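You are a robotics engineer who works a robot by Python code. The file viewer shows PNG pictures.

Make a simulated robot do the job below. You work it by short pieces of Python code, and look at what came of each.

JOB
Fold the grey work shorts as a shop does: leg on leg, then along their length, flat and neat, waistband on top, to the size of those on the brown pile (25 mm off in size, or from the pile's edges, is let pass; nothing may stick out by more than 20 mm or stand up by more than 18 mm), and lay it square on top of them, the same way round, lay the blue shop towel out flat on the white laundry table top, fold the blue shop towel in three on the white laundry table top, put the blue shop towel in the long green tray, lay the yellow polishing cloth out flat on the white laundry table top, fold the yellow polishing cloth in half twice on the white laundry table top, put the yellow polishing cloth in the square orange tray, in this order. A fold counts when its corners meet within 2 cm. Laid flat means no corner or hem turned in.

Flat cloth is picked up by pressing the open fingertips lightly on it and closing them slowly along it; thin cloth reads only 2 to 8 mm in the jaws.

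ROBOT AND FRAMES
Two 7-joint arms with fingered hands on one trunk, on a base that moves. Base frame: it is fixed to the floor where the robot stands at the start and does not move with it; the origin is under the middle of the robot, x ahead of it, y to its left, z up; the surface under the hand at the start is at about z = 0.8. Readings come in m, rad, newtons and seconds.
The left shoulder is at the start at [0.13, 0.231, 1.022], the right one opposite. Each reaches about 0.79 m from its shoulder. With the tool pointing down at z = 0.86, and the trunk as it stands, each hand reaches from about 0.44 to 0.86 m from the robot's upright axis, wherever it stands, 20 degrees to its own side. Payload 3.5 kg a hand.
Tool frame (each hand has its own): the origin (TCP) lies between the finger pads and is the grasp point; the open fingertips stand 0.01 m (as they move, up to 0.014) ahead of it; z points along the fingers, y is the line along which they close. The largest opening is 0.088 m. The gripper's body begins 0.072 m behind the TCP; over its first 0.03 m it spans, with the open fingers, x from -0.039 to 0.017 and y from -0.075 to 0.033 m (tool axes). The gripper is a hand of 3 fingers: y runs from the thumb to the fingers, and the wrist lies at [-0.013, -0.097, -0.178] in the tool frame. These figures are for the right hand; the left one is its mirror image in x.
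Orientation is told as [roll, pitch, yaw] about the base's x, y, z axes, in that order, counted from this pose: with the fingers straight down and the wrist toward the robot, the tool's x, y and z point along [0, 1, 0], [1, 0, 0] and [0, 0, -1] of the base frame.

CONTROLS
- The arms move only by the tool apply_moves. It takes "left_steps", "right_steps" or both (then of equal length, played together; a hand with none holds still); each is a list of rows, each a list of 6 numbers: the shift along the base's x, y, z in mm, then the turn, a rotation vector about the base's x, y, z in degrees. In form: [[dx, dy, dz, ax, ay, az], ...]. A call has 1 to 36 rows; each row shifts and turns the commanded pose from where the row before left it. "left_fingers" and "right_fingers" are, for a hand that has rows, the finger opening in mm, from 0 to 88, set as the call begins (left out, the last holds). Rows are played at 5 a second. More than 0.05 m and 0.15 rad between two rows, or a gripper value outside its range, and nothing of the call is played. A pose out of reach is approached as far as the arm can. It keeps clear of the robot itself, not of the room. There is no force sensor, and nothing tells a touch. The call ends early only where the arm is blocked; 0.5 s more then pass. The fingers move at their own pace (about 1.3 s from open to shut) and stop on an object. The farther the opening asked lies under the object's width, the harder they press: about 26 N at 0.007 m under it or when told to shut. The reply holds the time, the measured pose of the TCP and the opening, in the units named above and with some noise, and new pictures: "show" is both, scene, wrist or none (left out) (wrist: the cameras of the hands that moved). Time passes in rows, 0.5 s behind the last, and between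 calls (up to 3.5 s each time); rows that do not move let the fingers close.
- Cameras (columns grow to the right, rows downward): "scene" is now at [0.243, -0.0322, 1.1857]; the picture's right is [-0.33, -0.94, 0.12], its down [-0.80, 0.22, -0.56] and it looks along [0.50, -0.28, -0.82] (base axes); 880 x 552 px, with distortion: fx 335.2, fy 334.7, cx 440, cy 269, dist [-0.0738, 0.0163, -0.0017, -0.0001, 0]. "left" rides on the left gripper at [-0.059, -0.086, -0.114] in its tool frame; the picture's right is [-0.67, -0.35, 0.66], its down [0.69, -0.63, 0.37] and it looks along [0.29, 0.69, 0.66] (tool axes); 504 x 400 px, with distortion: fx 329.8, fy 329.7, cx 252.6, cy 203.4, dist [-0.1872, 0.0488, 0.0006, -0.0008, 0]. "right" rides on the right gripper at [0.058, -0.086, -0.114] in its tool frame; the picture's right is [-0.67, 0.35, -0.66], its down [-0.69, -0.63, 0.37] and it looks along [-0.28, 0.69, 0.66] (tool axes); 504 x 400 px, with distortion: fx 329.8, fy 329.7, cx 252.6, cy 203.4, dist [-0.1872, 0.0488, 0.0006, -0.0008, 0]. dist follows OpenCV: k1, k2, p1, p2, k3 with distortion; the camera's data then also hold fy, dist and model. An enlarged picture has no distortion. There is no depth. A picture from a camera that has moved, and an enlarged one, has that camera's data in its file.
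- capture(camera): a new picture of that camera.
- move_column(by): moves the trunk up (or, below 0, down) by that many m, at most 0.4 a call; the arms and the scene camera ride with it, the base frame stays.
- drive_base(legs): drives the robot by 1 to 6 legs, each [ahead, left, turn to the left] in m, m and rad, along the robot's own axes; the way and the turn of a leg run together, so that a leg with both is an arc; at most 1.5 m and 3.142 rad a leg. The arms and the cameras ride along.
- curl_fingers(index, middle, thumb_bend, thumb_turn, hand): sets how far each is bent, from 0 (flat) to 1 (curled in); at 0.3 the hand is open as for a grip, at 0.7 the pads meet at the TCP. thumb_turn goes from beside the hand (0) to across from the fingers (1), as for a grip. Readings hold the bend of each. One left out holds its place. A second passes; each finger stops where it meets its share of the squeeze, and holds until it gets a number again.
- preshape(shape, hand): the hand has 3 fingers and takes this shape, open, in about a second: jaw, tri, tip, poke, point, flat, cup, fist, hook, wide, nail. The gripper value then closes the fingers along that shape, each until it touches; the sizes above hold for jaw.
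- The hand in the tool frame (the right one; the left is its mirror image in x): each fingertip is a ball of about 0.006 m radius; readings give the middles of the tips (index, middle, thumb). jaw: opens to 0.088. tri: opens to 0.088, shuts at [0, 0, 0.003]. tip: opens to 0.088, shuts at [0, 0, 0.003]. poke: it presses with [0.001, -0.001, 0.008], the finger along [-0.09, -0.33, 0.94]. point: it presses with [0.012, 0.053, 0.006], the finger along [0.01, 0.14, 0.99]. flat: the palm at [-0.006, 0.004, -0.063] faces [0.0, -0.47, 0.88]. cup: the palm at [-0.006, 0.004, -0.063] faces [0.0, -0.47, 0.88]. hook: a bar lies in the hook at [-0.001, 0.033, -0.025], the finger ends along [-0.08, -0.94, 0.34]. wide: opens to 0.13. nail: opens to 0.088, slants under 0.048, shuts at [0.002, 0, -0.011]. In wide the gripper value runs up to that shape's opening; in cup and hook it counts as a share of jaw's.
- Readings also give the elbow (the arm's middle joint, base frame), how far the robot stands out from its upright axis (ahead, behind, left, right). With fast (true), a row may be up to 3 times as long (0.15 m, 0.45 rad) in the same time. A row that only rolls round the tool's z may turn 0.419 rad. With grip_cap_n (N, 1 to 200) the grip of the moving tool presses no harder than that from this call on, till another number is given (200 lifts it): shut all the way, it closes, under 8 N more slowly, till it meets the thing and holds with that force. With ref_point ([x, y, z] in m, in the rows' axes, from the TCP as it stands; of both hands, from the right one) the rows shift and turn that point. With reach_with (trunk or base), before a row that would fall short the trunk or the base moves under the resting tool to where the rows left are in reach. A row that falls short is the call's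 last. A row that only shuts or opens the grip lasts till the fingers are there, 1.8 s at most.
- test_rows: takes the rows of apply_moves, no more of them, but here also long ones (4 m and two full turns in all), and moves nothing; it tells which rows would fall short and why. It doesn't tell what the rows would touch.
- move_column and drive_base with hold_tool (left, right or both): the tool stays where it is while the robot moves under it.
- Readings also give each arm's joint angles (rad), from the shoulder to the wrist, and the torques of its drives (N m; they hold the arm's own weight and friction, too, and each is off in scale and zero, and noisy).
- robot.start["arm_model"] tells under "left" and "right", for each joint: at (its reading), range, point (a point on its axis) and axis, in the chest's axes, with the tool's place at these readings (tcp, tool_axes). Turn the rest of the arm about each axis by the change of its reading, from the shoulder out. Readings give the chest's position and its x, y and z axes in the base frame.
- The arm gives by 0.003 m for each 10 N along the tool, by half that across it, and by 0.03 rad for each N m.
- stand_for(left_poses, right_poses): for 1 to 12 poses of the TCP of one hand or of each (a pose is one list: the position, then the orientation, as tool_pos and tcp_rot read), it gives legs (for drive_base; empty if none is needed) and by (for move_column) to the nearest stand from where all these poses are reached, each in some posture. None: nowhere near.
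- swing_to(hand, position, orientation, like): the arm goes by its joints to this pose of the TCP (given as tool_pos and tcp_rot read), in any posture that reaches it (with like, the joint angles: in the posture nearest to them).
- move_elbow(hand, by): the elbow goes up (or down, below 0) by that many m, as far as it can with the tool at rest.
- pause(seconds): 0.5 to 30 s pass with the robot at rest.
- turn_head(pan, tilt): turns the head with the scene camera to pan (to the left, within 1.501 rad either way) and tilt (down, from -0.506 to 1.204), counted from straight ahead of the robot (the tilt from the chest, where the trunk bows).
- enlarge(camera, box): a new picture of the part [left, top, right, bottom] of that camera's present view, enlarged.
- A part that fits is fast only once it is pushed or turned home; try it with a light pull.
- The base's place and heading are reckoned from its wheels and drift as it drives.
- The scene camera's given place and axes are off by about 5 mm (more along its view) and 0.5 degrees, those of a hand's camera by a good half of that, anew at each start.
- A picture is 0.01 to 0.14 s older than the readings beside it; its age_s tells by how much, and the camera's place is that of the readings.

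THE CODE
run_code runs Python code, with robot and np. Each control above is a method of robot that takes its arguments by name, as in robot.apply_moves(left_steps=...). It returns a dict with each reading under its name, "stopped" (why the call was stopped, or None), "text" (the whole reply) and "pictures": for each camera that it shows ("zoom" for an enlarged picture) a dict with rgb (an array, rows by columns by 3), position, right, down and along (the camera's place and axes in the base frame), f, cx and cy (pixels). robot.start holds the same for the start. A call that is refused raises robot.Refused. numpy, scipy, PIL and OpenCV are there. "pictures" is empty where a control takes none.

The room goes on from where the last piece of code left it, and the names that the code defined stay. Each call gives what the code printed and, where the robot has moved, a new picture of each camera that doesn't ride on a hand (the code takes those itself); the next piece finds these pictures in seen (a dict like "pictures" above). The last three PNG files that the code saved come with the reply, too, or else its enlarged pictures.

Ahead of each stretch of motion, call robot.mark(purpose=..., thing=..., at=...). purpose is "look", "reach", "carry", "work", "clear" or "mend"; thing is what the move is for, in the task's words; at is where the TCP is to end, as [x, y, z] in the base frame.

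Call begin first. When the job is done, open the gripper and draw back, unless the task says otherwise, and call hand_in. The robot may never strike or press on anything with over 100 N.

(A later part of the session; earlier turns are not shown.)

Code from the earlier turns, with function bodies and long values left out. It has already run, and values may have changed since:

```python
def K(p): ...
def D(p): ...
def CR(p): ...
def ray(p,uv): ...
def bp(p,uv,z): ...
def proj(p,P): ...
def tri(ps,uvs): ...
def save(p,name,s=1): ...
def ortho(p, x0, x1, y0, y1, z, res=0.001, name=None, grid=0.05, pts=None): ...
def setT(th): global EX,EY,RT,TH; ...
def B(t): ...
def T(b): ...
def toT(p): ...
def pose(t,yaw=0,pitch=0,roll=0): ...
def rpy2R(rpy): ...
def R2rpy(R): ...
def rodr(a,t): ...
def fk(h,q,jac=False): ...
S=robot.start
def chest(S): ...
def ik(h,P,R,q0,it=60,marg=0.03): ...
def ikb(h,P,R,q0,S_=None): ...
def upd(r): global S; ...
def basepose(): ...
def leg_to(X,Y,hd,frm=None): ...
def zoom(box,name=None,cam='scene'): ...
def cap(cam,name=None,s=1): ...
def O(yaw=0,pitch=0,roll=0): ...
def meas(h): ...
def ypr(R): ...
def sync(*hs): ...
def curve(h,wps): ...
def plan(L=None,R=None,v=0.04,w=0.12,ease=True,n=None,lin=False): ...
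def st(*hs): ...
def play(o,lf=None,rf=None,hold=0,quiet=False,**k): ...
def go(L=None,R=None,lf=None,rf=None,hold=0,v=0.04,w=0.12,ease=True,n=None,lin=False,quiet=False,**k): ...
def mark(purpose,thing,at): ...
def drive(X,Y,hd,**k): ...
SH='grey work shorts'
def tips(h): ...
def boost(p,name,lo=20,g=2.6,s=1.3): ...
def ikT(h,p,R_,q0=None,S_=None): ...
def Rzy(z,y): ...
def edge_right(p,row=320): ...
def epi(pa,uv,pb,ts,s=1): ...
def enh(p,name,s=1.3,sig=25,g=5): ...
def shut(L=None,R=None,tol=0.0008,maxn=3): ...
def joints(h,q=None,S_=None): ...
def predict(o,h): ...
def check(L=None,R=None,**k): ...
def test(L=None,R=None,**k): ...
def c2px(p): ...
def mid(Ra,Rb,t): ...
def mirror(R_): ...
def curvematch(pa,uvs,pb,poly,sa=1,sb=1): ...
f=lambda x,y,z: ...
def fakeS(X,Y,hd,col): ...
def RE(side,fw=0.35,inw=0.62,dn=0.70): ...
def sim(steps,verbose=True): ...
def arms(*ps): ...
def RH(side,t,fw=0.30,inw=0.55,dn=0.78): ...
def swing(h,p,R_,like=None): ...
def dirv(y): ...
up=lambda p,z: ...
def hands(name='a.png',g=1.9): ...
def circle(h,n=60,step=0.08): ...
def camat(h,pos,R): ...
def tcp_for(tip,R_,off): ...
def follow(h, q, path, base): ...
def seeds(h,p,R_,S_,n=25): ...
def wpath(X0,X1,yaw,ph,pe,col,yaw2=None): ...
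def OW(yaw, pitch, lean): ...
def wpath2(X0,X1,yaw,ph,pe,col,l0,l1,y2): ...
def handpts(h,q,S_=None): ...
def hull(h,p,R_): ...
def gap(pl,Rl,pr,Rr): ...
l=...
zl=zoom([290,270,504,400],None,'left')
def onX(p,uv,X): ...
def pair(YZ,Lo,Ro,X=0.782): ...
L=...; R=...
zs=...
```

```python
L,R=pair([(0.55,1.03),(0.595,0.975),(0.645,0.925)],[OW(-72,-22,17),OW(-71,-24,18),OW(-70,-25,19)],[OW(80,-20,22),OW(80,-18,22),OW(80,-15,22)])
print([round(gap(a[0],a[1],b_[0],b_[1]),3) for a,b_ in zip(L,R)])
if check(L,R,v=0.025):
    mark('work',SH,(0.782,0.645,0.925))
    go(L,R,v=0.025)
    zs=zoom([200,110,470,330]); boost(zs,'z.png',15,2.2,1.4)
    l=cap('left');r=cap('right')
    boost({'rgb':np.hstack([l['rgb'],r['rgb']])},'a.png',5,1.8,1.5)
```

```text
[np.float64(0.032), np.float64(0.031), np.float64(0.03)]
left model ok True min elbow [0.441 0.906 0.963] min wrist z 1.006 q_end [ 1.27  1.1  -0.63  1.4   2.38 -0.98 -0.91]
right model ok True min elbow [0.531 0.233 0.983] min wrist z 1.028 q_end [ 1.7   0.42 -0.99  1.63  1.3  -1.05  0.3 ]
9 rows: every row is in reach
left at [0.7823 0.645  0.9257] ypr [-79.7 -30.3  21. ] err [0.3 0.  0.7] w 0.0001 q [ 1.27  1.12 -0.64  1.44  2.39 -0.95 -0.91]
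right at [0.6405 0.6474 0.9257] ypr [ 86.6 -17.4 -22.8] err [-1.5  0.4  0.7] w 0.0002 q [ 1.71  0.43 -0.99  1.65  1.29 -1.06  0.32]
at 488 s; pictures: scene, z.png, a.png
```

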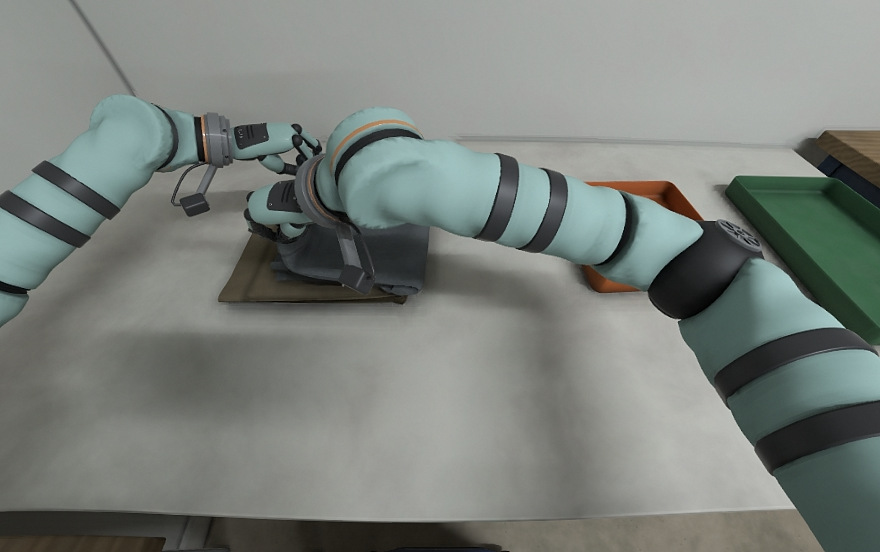

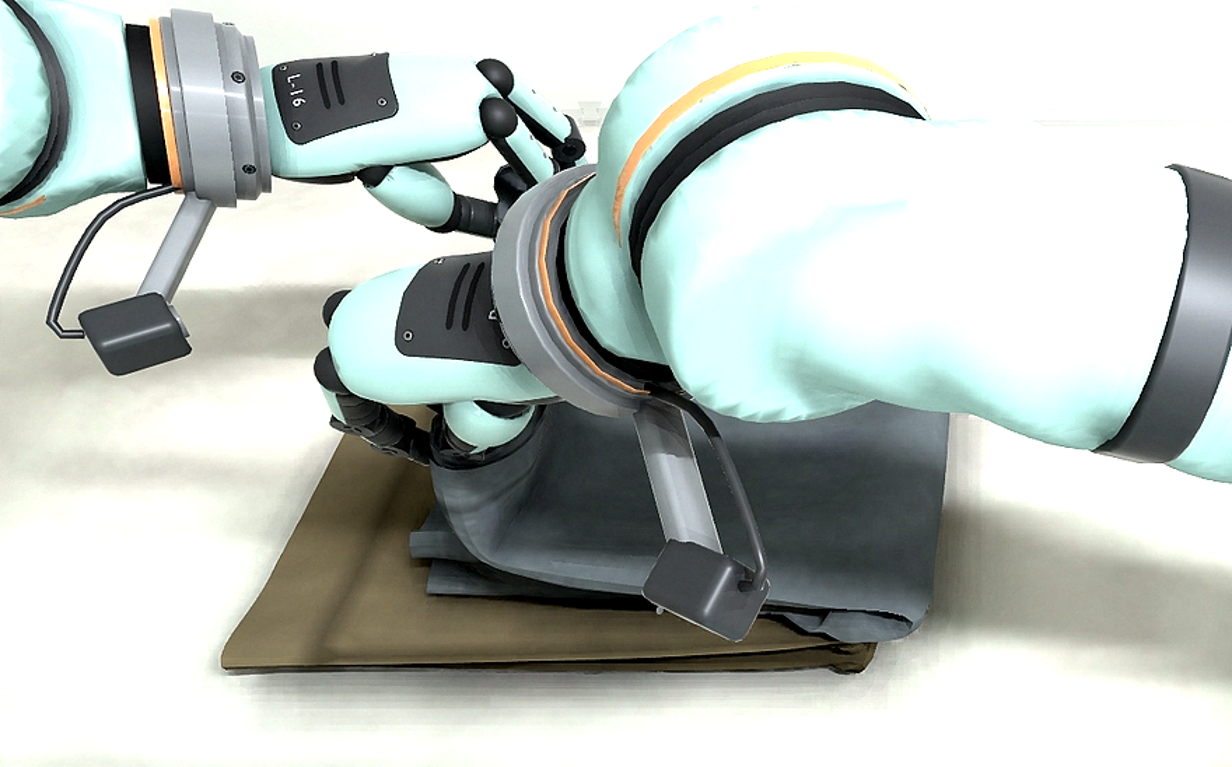

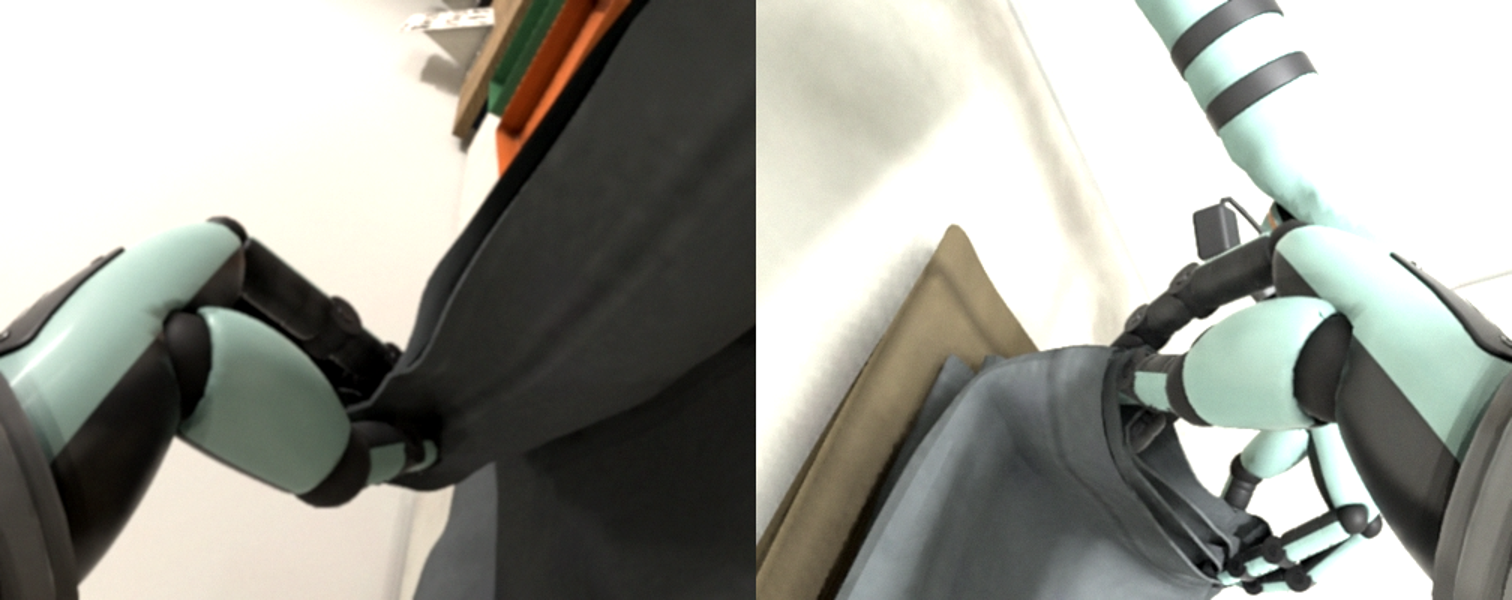

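```python
for u in [(926,612),(938,520),(947,420)]: print('fold',bp(zs,np.array(u)/1.4,0.835).round(3),bp(zs,np.array(u)/1.4,0.848).round(3))
for X_ in (0.622,0.63):
    P=np.array([onX(zs,np.array(u)/1.4,X_) for u in [(922,612),(800,602),(640,592),(540,578),(490,565),(460,540),(440,505),(432,462)]])
    print(P[:,1:].round(3).tolist(), np.linalg.norm(np.diff(P,axis=0),axis=1).sum())
L,R=pair([(0.69,0.895),(0.722,0.873)],[OW(-70,-27,19),OW(-70,-28,19)],[OW(80,-12,22),OW(80,-10,22)],X=0.779)
print([round(gap(a[0],a[1],b_[0],b_[1]),3) for a,b_ in zip(L,R)])
if check(L,R,v=0.015):
    mark('work',SH,(0.779,0.722,0.873))
    go(L,R,v=0.015)
    zs=zoom([200,110,470,330]); boost(zs,'z.png',15,2.2,1.4)
    l=cap('left');r=cap('right')
    boost({'rgb':np.hstack([l['rgb'],r['rgb']])},'a.png',5,1.8,1.5)
```

```text
fold [0.633 0.488 0.835] [0.623 0.487 0.848]
fold [0.684 0.485 0.835] [0.673 0.484 0.848]
fold [0.749 0.482 0.835] [0.735 0.482 0.848]
[[0.489, 0.849], [0.537, 0.855], [0.599, 0.861], [0.635, 0.87], [0.652, 0.878], [0.658, 0.892], [0.658, 0.911], [0.653, 0.933]] 0.2236003126092775
[[0.49, 0.839], [0.539, 0.845], [0.603, 0.851], [0.64, 0.86], [0.657, 0.868], [0.664, 0.883], [0.664, 0.903], [0.659, 0.925]] 0.23022294954348005
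[np.float64(0.031), np.float64(0.032)]
left model ok True min elbow [0.416 0.921 0.932] min wrist z 0.947 q_end [ 1.09  1.1  -0.5   1.24  2.61 -1.15 -1.18]
right model ok True min elbow [0.517 0.318 0.976] min wrist z 0.984 q_end [ 1.76  0.15 -1.08  1.31  1.2  -1.02  0.31]
8 rows: every row is in reach
STOPPED: stopped in row 8 (right hand): the arm was blocked; the commanded pose is now the measured one
t: 490.3
left_tool_pos: [1.0019, -0.3419, 0.8782]
left_tcp_rot: [0.372, -0.576, -2.485]
left_width: 0.0001
left_shape: jaw
left_bend: [0.71, 0.72, 0.6, 1.0]
left_fingertips: [[-0.0051, -0.0011, 0.0021], [0.0093, -0.0025, 0.0033], [0.0013, -0.0168, 0.0017]]
left_joint angles: [1.068, 1.084, -0.44, 1.
left at [0.7798 0.716  0.8782] ypr [-81.  -33.   21.3] err [0. 0. 0.] w 0.0001 q [ 1.07  1.08 -0.44  1.28  2.56 -1.15 -1.13]
right at [0.6383 0.7178 0.8791] ypr [ 84.9 -13.1 -22.6] err [0. 0. 0.] w 0.0002 q [ 1.76  0.17 -1.08  1.36  1.2  -1.04  0.33]
Traceback (most recent call last):
  File "code204", line 9, in <module>
    go(L,R,v=0.015)
    ~~^^^^^^^^^^^^^
  File "code12", line 62, in go
    return play(plan(L,R,v,w,ease,n,lin),lf,rf,hold,quiet,**k)
  File "code12", line 55, in play
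    sync(*o.keys()); print(r['text'][:300]); st(*o.keys()); raise RuntimeError('stopped')
                                                            ^^^^^^^^^^^^^^^^^^^^^^^^^^^^^
RuntimeError: stopped
at 490 s; pictures: scene
```

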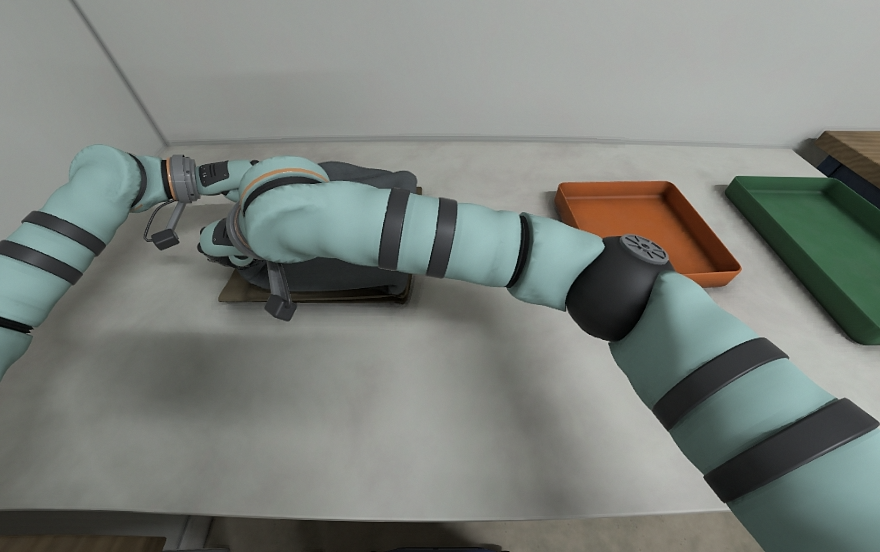

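```python
print(S['right_fingertips'],S['right_joint torques'],T(S['left_elbow']),T(S['right_elbow']))
zs=zoom([180,130,450,330]); boost(zs,'z.png',15,2.2,1.4)
l=cap('left');r=cap('right')
boost({'rgb':np.hstack([l['rgb'],r['rgb']])},'a.png',5,1.8,1.5)
b=zoom([100,150,370,400],None,'right');boost(b,'z2.png',5,1.8,2)
```

```text
[[0.0056, 0.0161, 0.0033], [-0.0088, -0.0069, 0.0002], [0.0024, 0.0063, 0.0011]] [14.21, 3.01, 6.47, 1.32, 0.05, 0.35, 0.17] [0.4143 0.9184 0.9276] [0.5184 0.3088 0.9772]
at 496 s; pictures: z.png, a.png, z2.png
```

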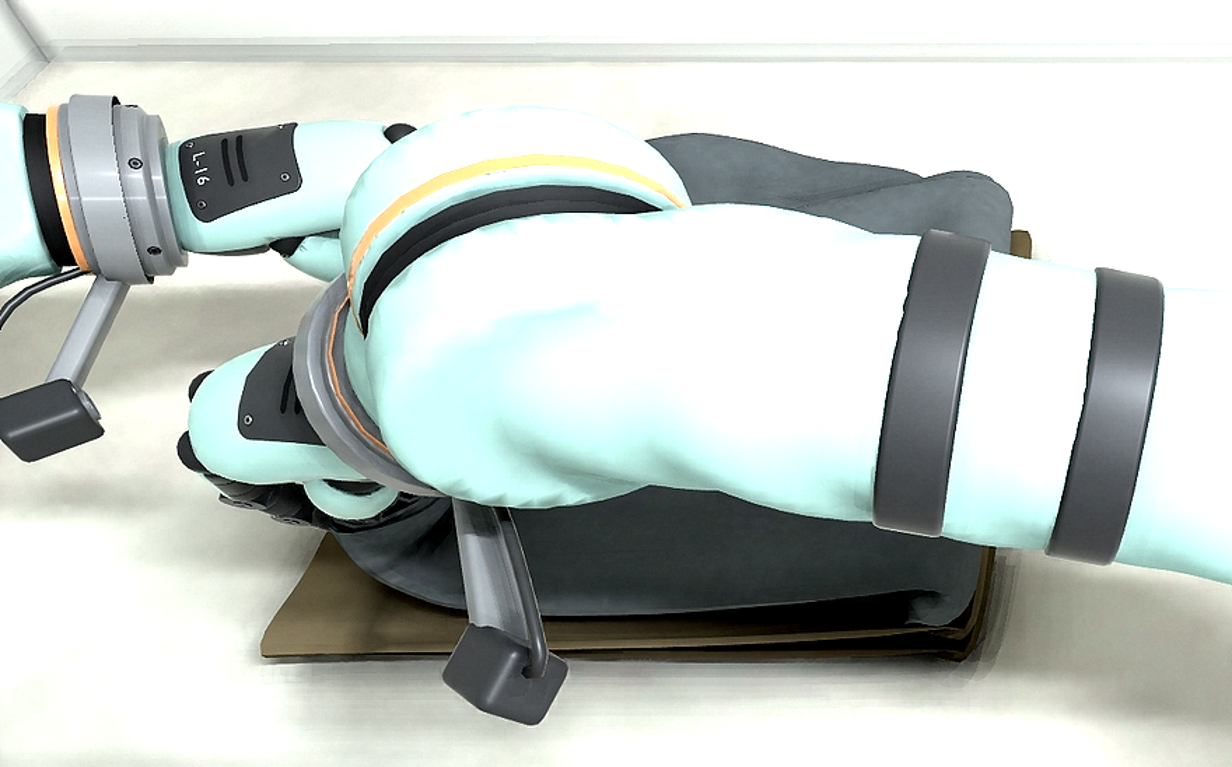

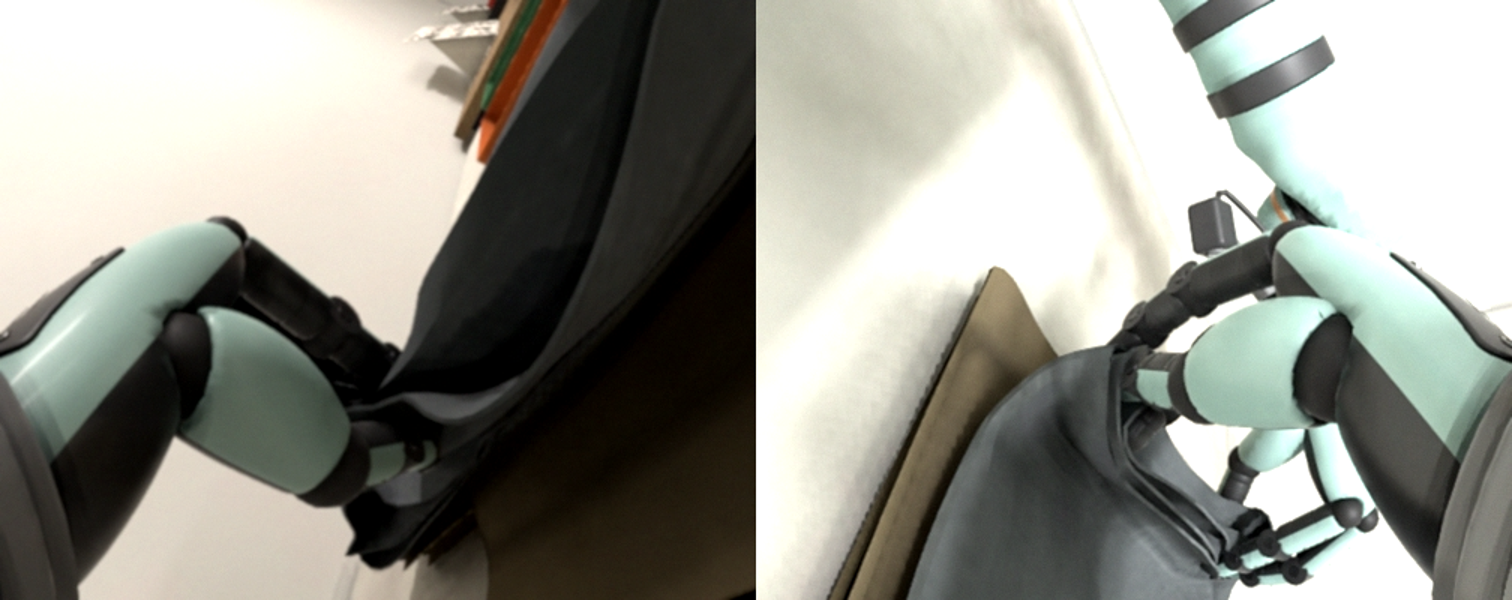

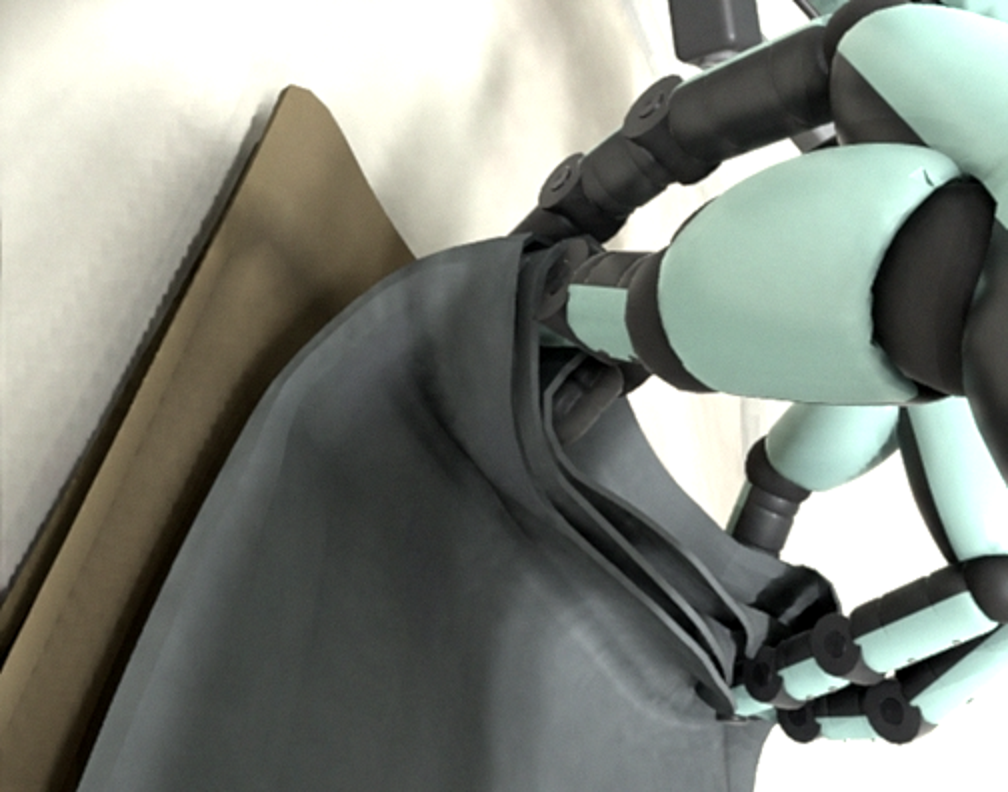

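```python
sync()
L=[((0.78,0.735,0.88),OW(-70,-28,19)),((0.78,0.775,0.88),OW(-68,-24,19)),((0.78,0.815,0.895),OW(-62,-20,17))]
R=[((0.638,0.731,0.883),OW(80,-10,22)),((0.636,0.765,0.888),OW(80,-16,22)),((0.63,0.795,0.905),OW(78,-22,22))]
print([round(gap(a[0],a[1],b_[0],b_[1]),3) for a,b_ in zip(L,R)])
vv=[0.005,0.012,0.015]
if check(L,R,v=vv):
    mark('clear',SH,(0.78,0.815,0.895))
    go(L,R,v=vv,lf=40,rf=22)
    print(T(S['left_elbow']),T(S['right_elbow']))
l=cap('left');r=cap('right')
boost({'rgb':np.hstack([l['rgb'],r['rgb']])},'a.png',5,1.8,1.5)
```

```text
[np.float64(0.038), np.float64(0.038), np.float64(0.035)]
left model ok True min elbow [0.418 0.917 0.927] min wrist z 0.952 q_end [ 1.1   1.23 -0.46  1.15  2.57 -1.24 -1.02]
right model ok True min elbow [0.5   0.36  0.973] min wrist z 0.989 q_end [ 1.78 -0.01 -1.02  1.13  1.05 -0.77  0.23]
12 rows: every row is in reach
left at [0.7803 0.8159 0.8937] ypr [-68.7 -27.3  16.6] err [ 0.3  0.9 -1.3] w 0.0404 q [ 1.06  1.2  -0.36  1.17  2.51 -1.28 -0.96]
right at [0.6327 0.7953 0.9039] ypr [ 87.2 -24.6 -23.4] err [ 2.7  0.3 -1.1] w 0.0245 q [ 1.78 -0.01 -1.02  1.14  1.04 -0.79  0.25]
[0.3963 0.9408 0.9547] [0.4991 0.3582 0.9733]
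at 503 s; pictures: scene, a.png
```

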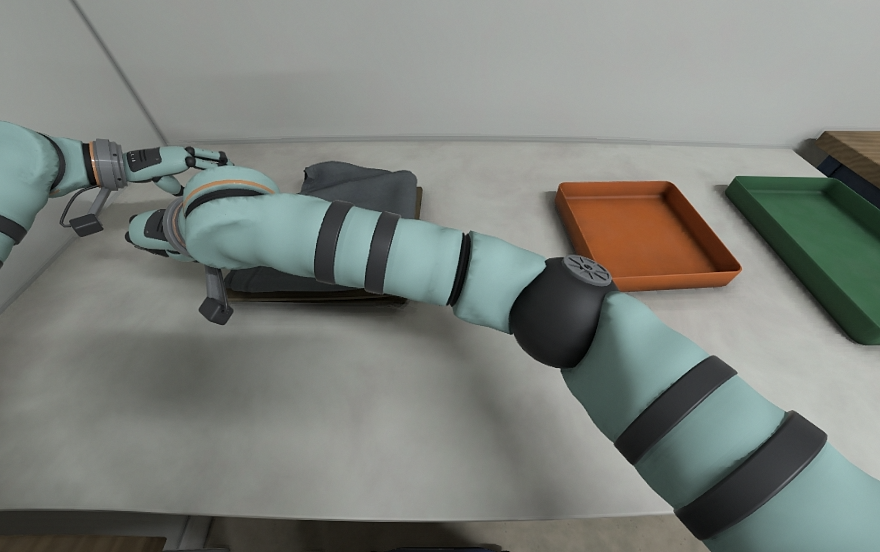

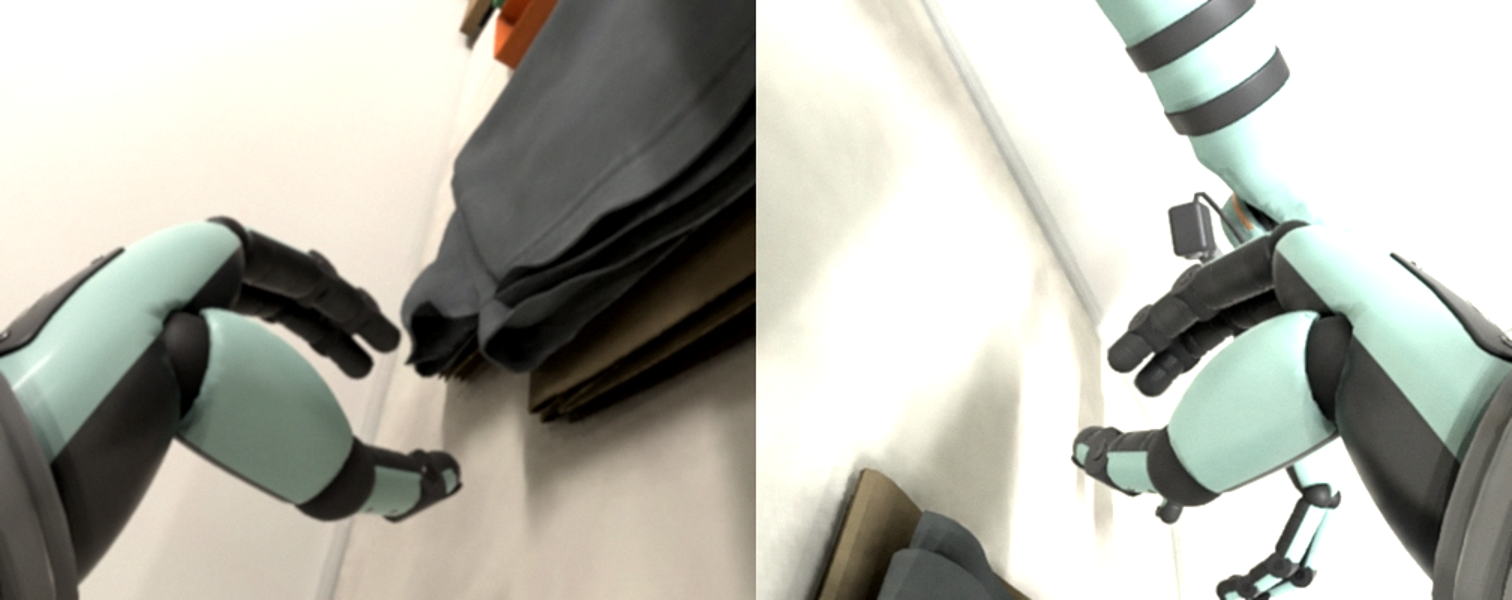

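```python
R=[((0.60,0.76,0.955),OW(75,-20,18)),((0.57,0.55,0.965),OW(68,-15,10)),((0.58,0.38,0.90),OW(62,-15,5))]
if check(None,R,v=0.045):
    mark('clear',SH,(0.58,0.38,0.90))
    go(R=R,v=0.045,rf=40)
    print(T(S['right_elbow']))
    zs=zoom([200,140,440,320]); boost(zs,'z.png',15,2.2,1.4)
    l=cap('left');r=cap('right')
    boost({'rgb':np.hstack([l['rgb'],r['rgb']])},'a.png',5,1.8,1.5)
    ps=cap('scene'); ortho(ps,0.55,1.0,0.45,0.87,0.85,0.0006,'o.png')
```

```text
right model ok True min elbow [ 0.412 -0.003  0.953] min wrist z 0.994 q_end [ 1.11  1.17 -0.54  2.31  1.6  -1.14  0.53]
12 rows: every row is in reach
right at [0.5829 0.3789 0.8982] ypr [ 63.2 -17.4  -4.4] err [ 2.9 -1.1 -1.8] w 0.0403 q [ 1.14  1.19 -0.57  2.32  1.59 -1.11  0.54]
[ 0.4128 -0.009   0.9649]
at 506 s; pictures: scene, z.png, a.png, o.png
```

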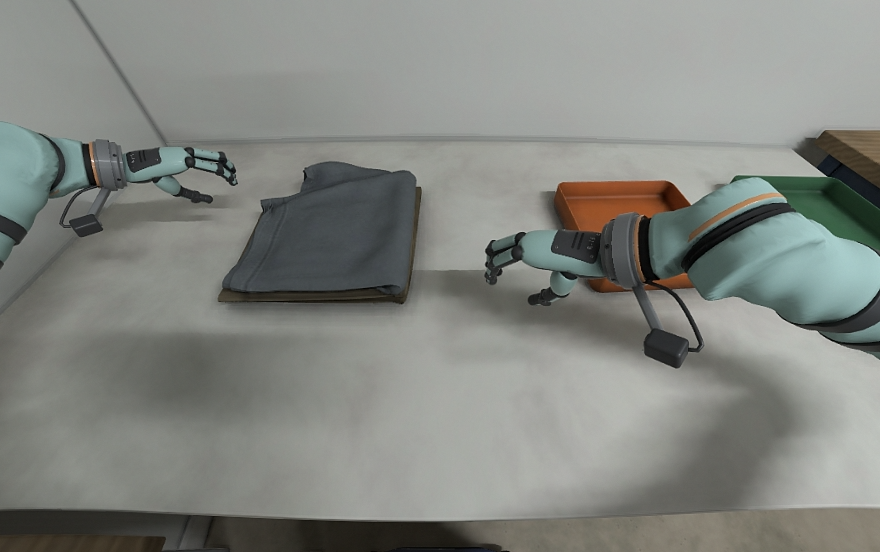

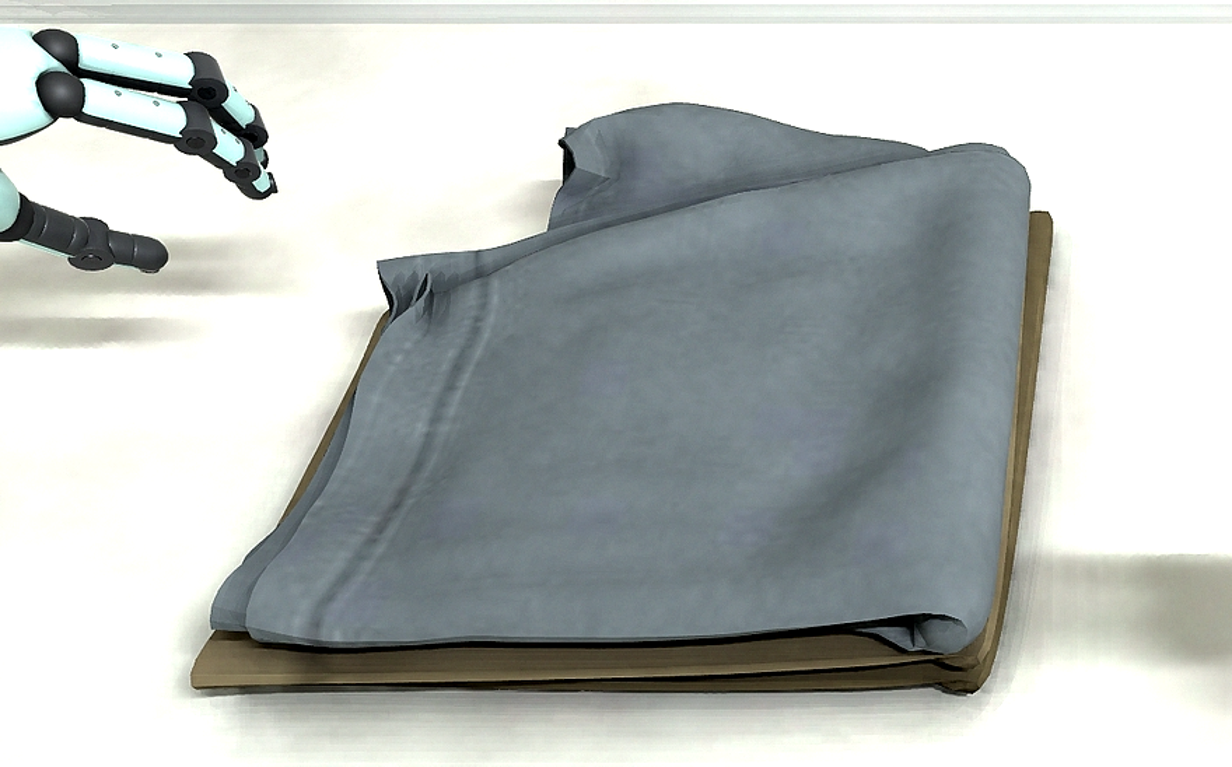

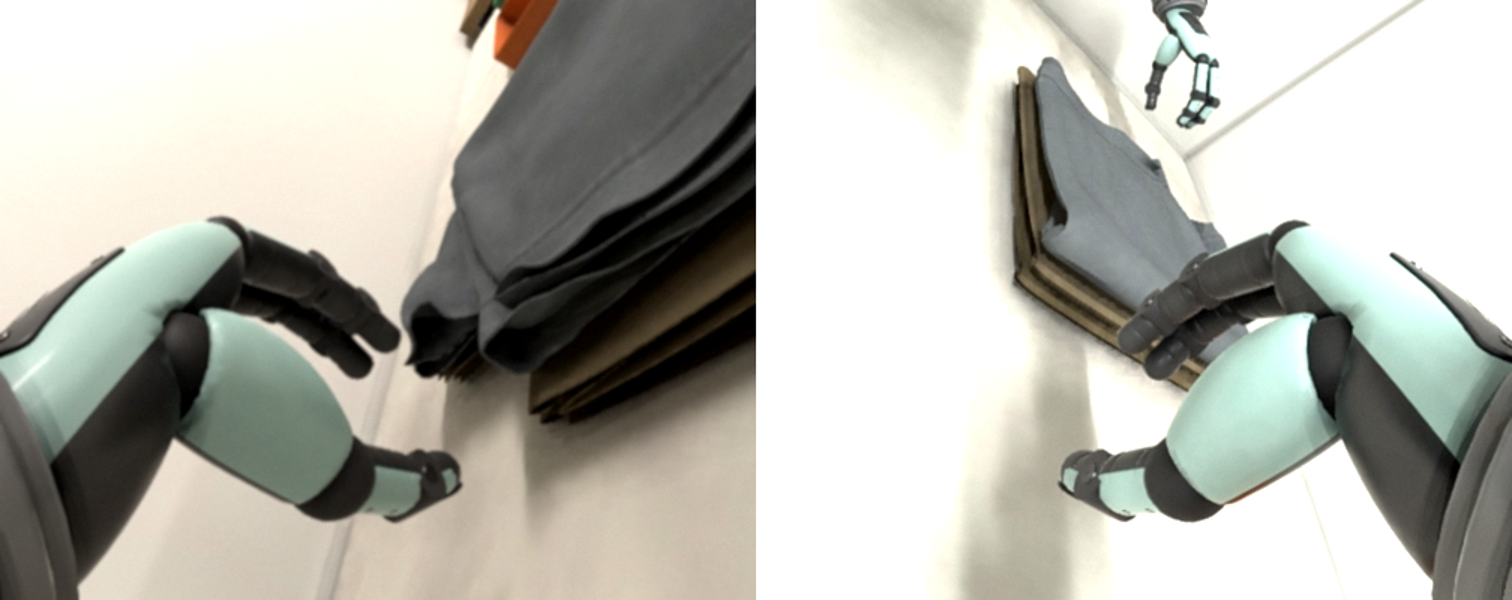

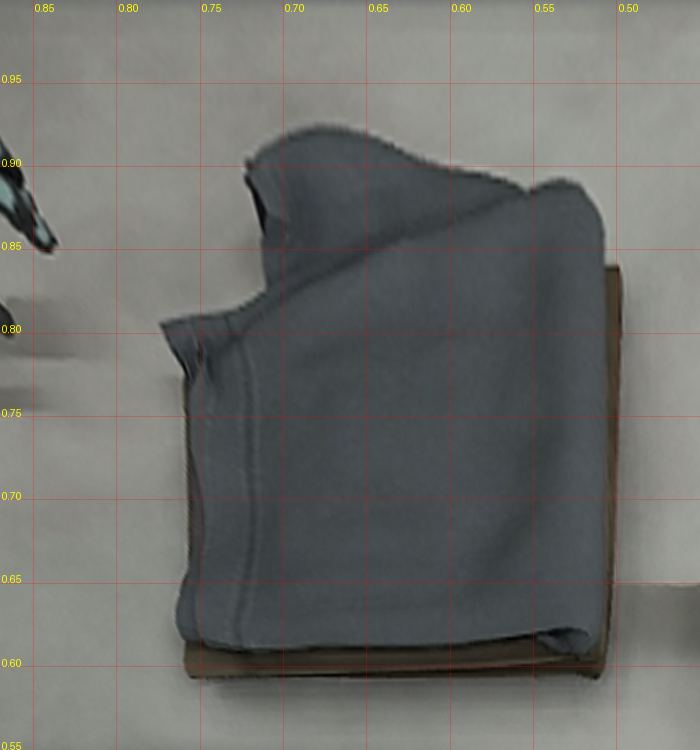

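```python
zl=zoom([255,90,415,290],None,'left'); boost(zl,'z2.png',5,2.8,2)
zr=zoom([160,25,330,215],None,'right'); boost(zr,'z3.png',5,1.6,2)
```

```text
at 506 s; pictures: z2.png, z3.png
```

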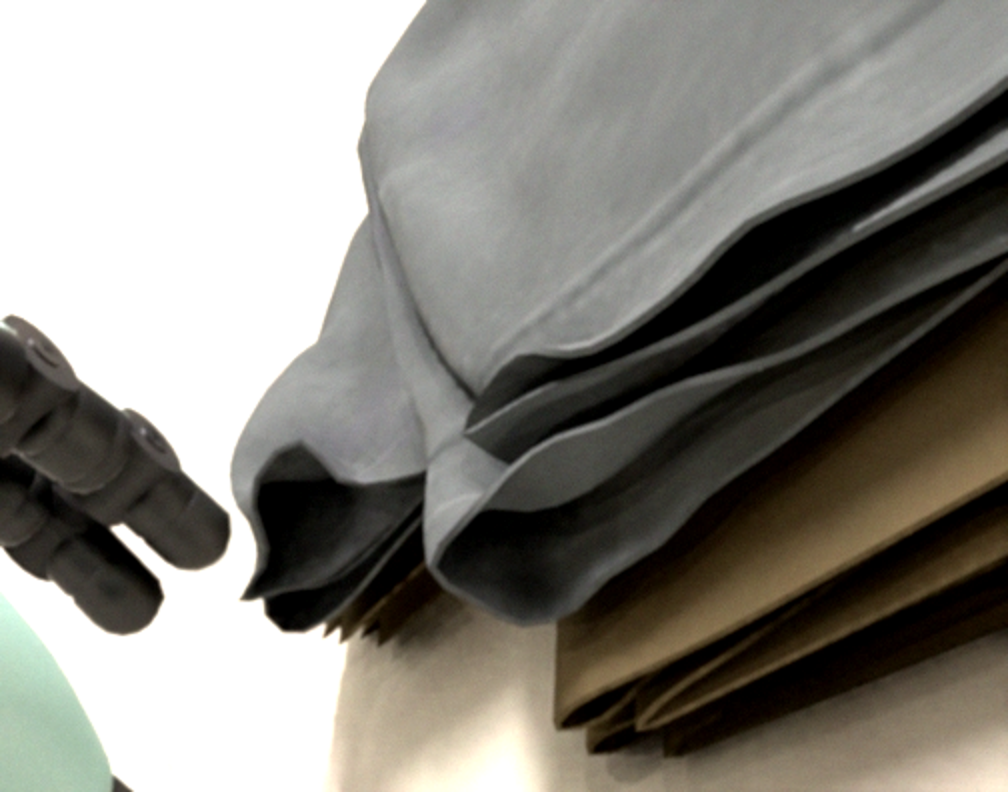

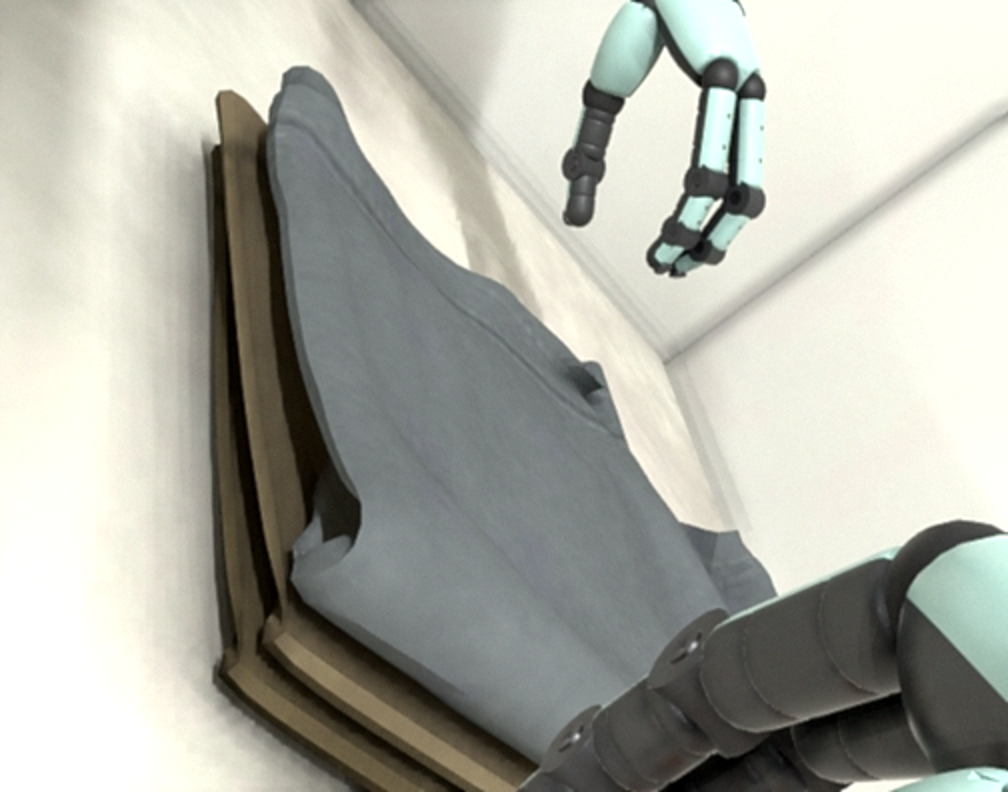

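```python
def t3(n,a=None,b=None,c=None):
    ps=[];us=[]
    for p,u,s in ((zs,a,1.4),(zl,b,2),(zr,c,2)):
        if u is not None: ps.append(p);us.append(np.array(u)/s)
    X,e=tri(ps,us); print(n,X.round(3),np.round(e,1))
t3('B tip',(378,261),(428,562),(598,363))
t3('A tip',(428,272),(466,435))
t3('H2 tip',(567,128),(243,599))
t3('H2 arch',(559,141),(258,485),(736,532))
t3('H2 arch2',(576,165),(300,442))
t3('fold near top',(930,612),None,(358,500))
t3('fold near low',(950,652),None,(291,575))
t3('waist near',(212,625),None,(285,72))
t3('waist near outer',(248,632),None,(271,125))
t3('pile nl',(191,686),None,(222,92))
t3('pile nr',(972,662),None,(265,632))
t3('pile nr low',(972,692),None,(216,675))
t3('fold far top',(985,145),(368,100))
t3('seam bulge',(680,103),(232,470))
t3('waist mid top',(358,385),(748,225),(500,285))
t3('waistband seam side',(480,252),(440,440),(622,437))
print('pile far waist',bp(zl,np.array((558,725))/2,0.82).round(3),bp(zl,np.array((558,725))/2,0.825).round(3))
```

```text
B tip [0.797 0.768 0.857] [1.3 3.9 0.7]
A tip [0.789 0.745 0.858] [1.1 1.8]
H2 tip [0.897 0.719 0.854] [0.4 0.5]
H2 arch [0.868 0.709 0.867] [3.  1.5 1.8]
H2 arch2 [0.855 0.701 0.863] [0.9 1.1]
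fold near top [0.615 0.526 0.861] [0.1 0.1]
fold near low [0.617 0.522 0.838] [0.7 0.8]
waist near [0.62  0.762 0.848] [2.2 1.5]
waist near outer [0.63  0.762 0.831] [1.7 1.2]
pile nl [0.616 0.781 0.821] [3.9 2.7]
pile nr [0.622 0.516 0.825] [0.4 0.5]
pile nr low [0.624 0.518 0.805] [0.9 1. ]
fold far top [0.873 0.527 0.86 ] [1.2 1.1]
seam bulge [0.91  0.669 0.86 ] [2.6 2.7]
waist mid top [0.727 0.751 0.855] [2.1 4.8 0.5]
waistband seam side [0.807 0.73  0.853] [0.6 1.  0.7]
pile far waist [0.814 0.775 0.82 ] [0.807 0.78  0.825]
at 506 s; pictures: none, as the robot has not moved
```

```python
R4=O(-8,-1,0)
L=[((0.75,0.785,0.905),OW(-38,-10,8)),((0.712,0.736,0.885),R4),((0.712,0.731,0.846),R4),((0.712,0.747,0.846),R4),((0.713,0.748,0.885),R4)]
vv=[0.03,0.03,0.012,0.005,0.015]
if check(L,None,v=vv,lin=False):
    mark('reach',SH,(0.712,0.731,0.846))
    go(L[:3],v=vv[:3],lf=88)
    print(tips('left'))
    mark('work',SH,(0.712,0.747,0.846))
    go(L[3:4],v=0.005)
    zs=zoom([200,140,440,320]); boost(zs,'z.png',15,2.2,1.4)
    zr=zoom([160,25,330,215],None,'right'); boost(zr,'z3.png',5,1.6,2)
```

```text
left model ok True min elbow [0.401 0.939 0.953] min wrist z 0.979 q_end [ 1.42  1.44 -0.94  1.87  1.61 -1.3   1.08]
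20 rows: every row is in reach
left at [0.7119 0.7306 0.8482] ypr [-8.2 -1.1  0.1] err [-0.1 -0.4  2.2] w 0.0855 q [ 1.35  1.39 -0.94  1.9   1.48 -1.27  1.16]
[[0.7599 0.7191 0.847 ]
 [0.7631 0.7323 0.8448]
 [0.6614 0.738  0.8469]]
left at [0.7115 0.7465 0.8457] ypr [-8.2 -1.   0.1] err [-0.5 -0.5 -0.3] w 0.0796 q [ 1.32  1.42 -0.93  1.89  1.5  -1.24  1.1 ]
at 512 s; pictures: scene, z.png, z3.png
```

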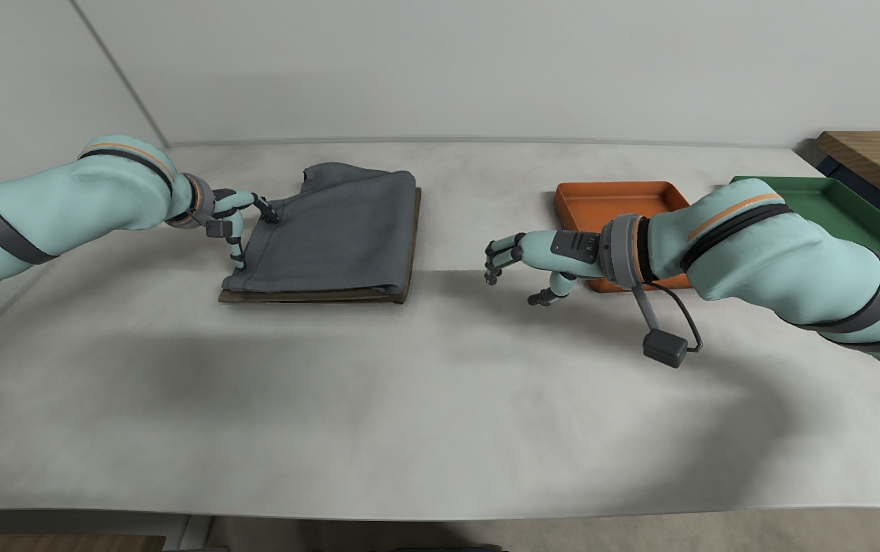

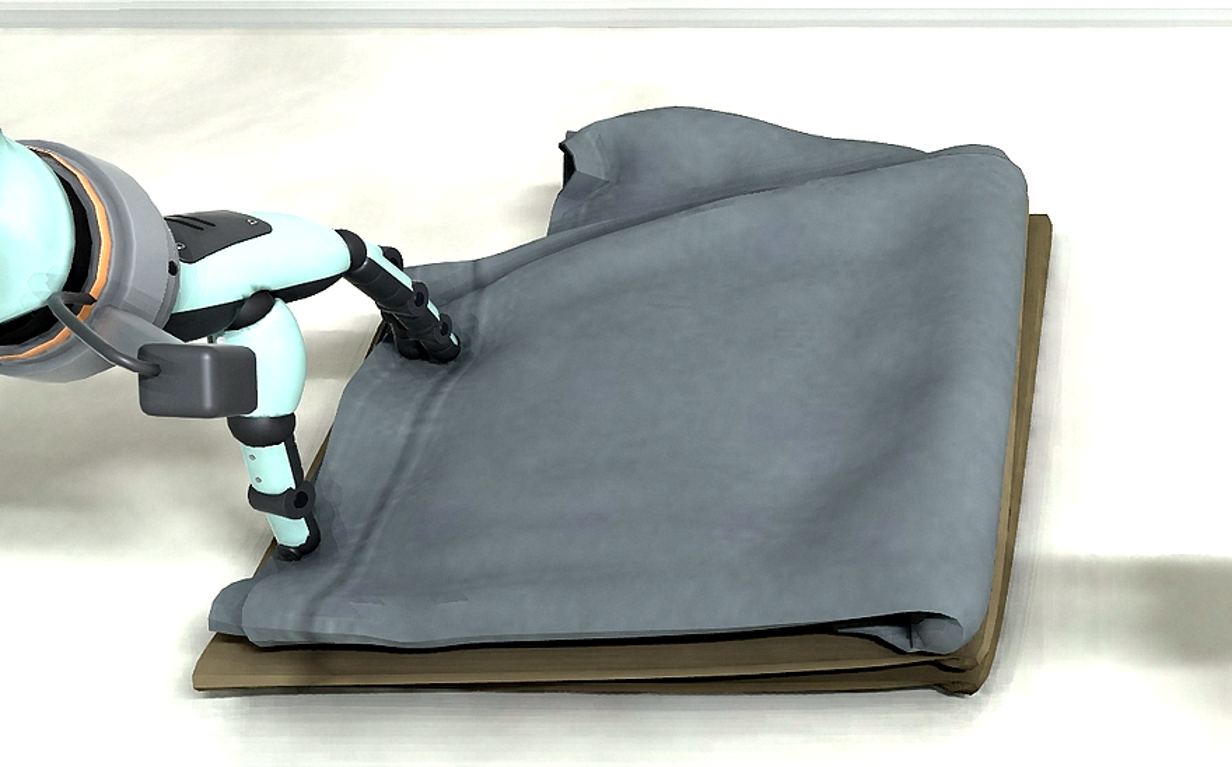

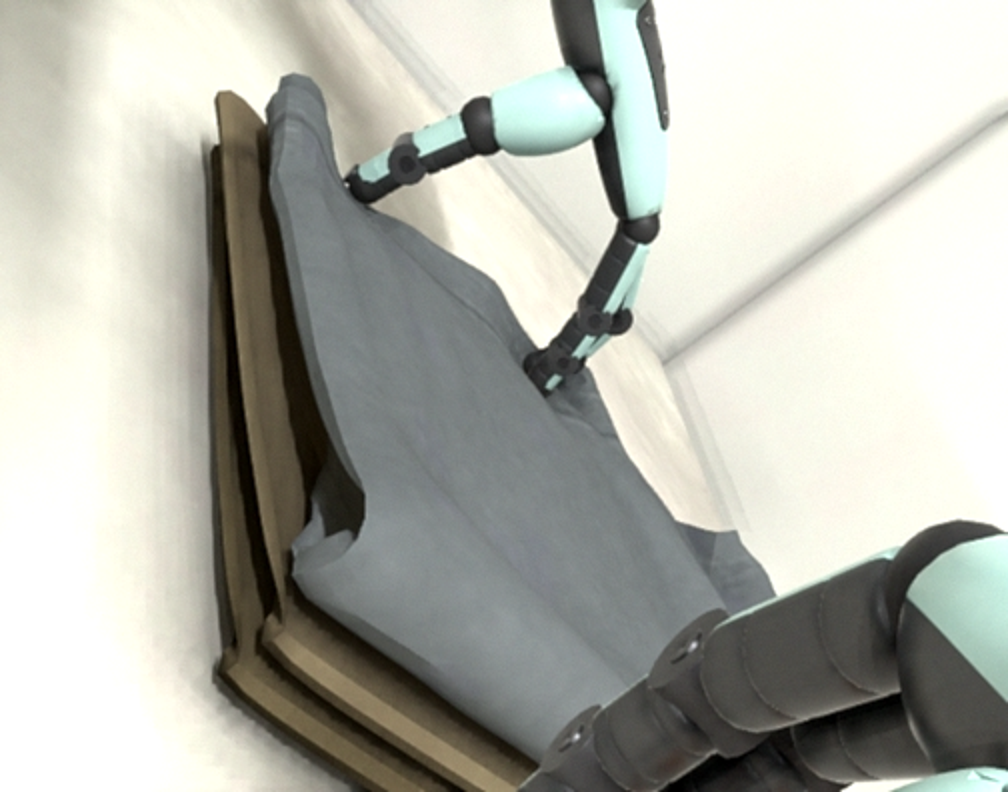

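```python
go([((0.712,0.746,0.841),R4),((0.712,0.758,0.841),R4)],v=0.004,lin=True)
print(tips('left'))
zs=zoom([200,140,440,320]); boost(zs,'z.png',15,2.2,1.4)
zr=zoom([160,25,330,215],None,'right'); boost(zr,'z3.png',5,1.6,2)
```

```text
left at [0.712  0.754  0.8447] ypr [-8.3 -1.5  0.1] err [-0.  -4.   3.7] w 0.0758 q [ 1.3   1.44 -0.92  1.88  1.5  -1.2   1.06]
[[0.7587 0.7425 0.844 ]
 [0.764  0.7551 0.8432]
 [0.6665 0.7599 0.8426]]
at 516 s; pictures: scene, z.png, z3.png
```

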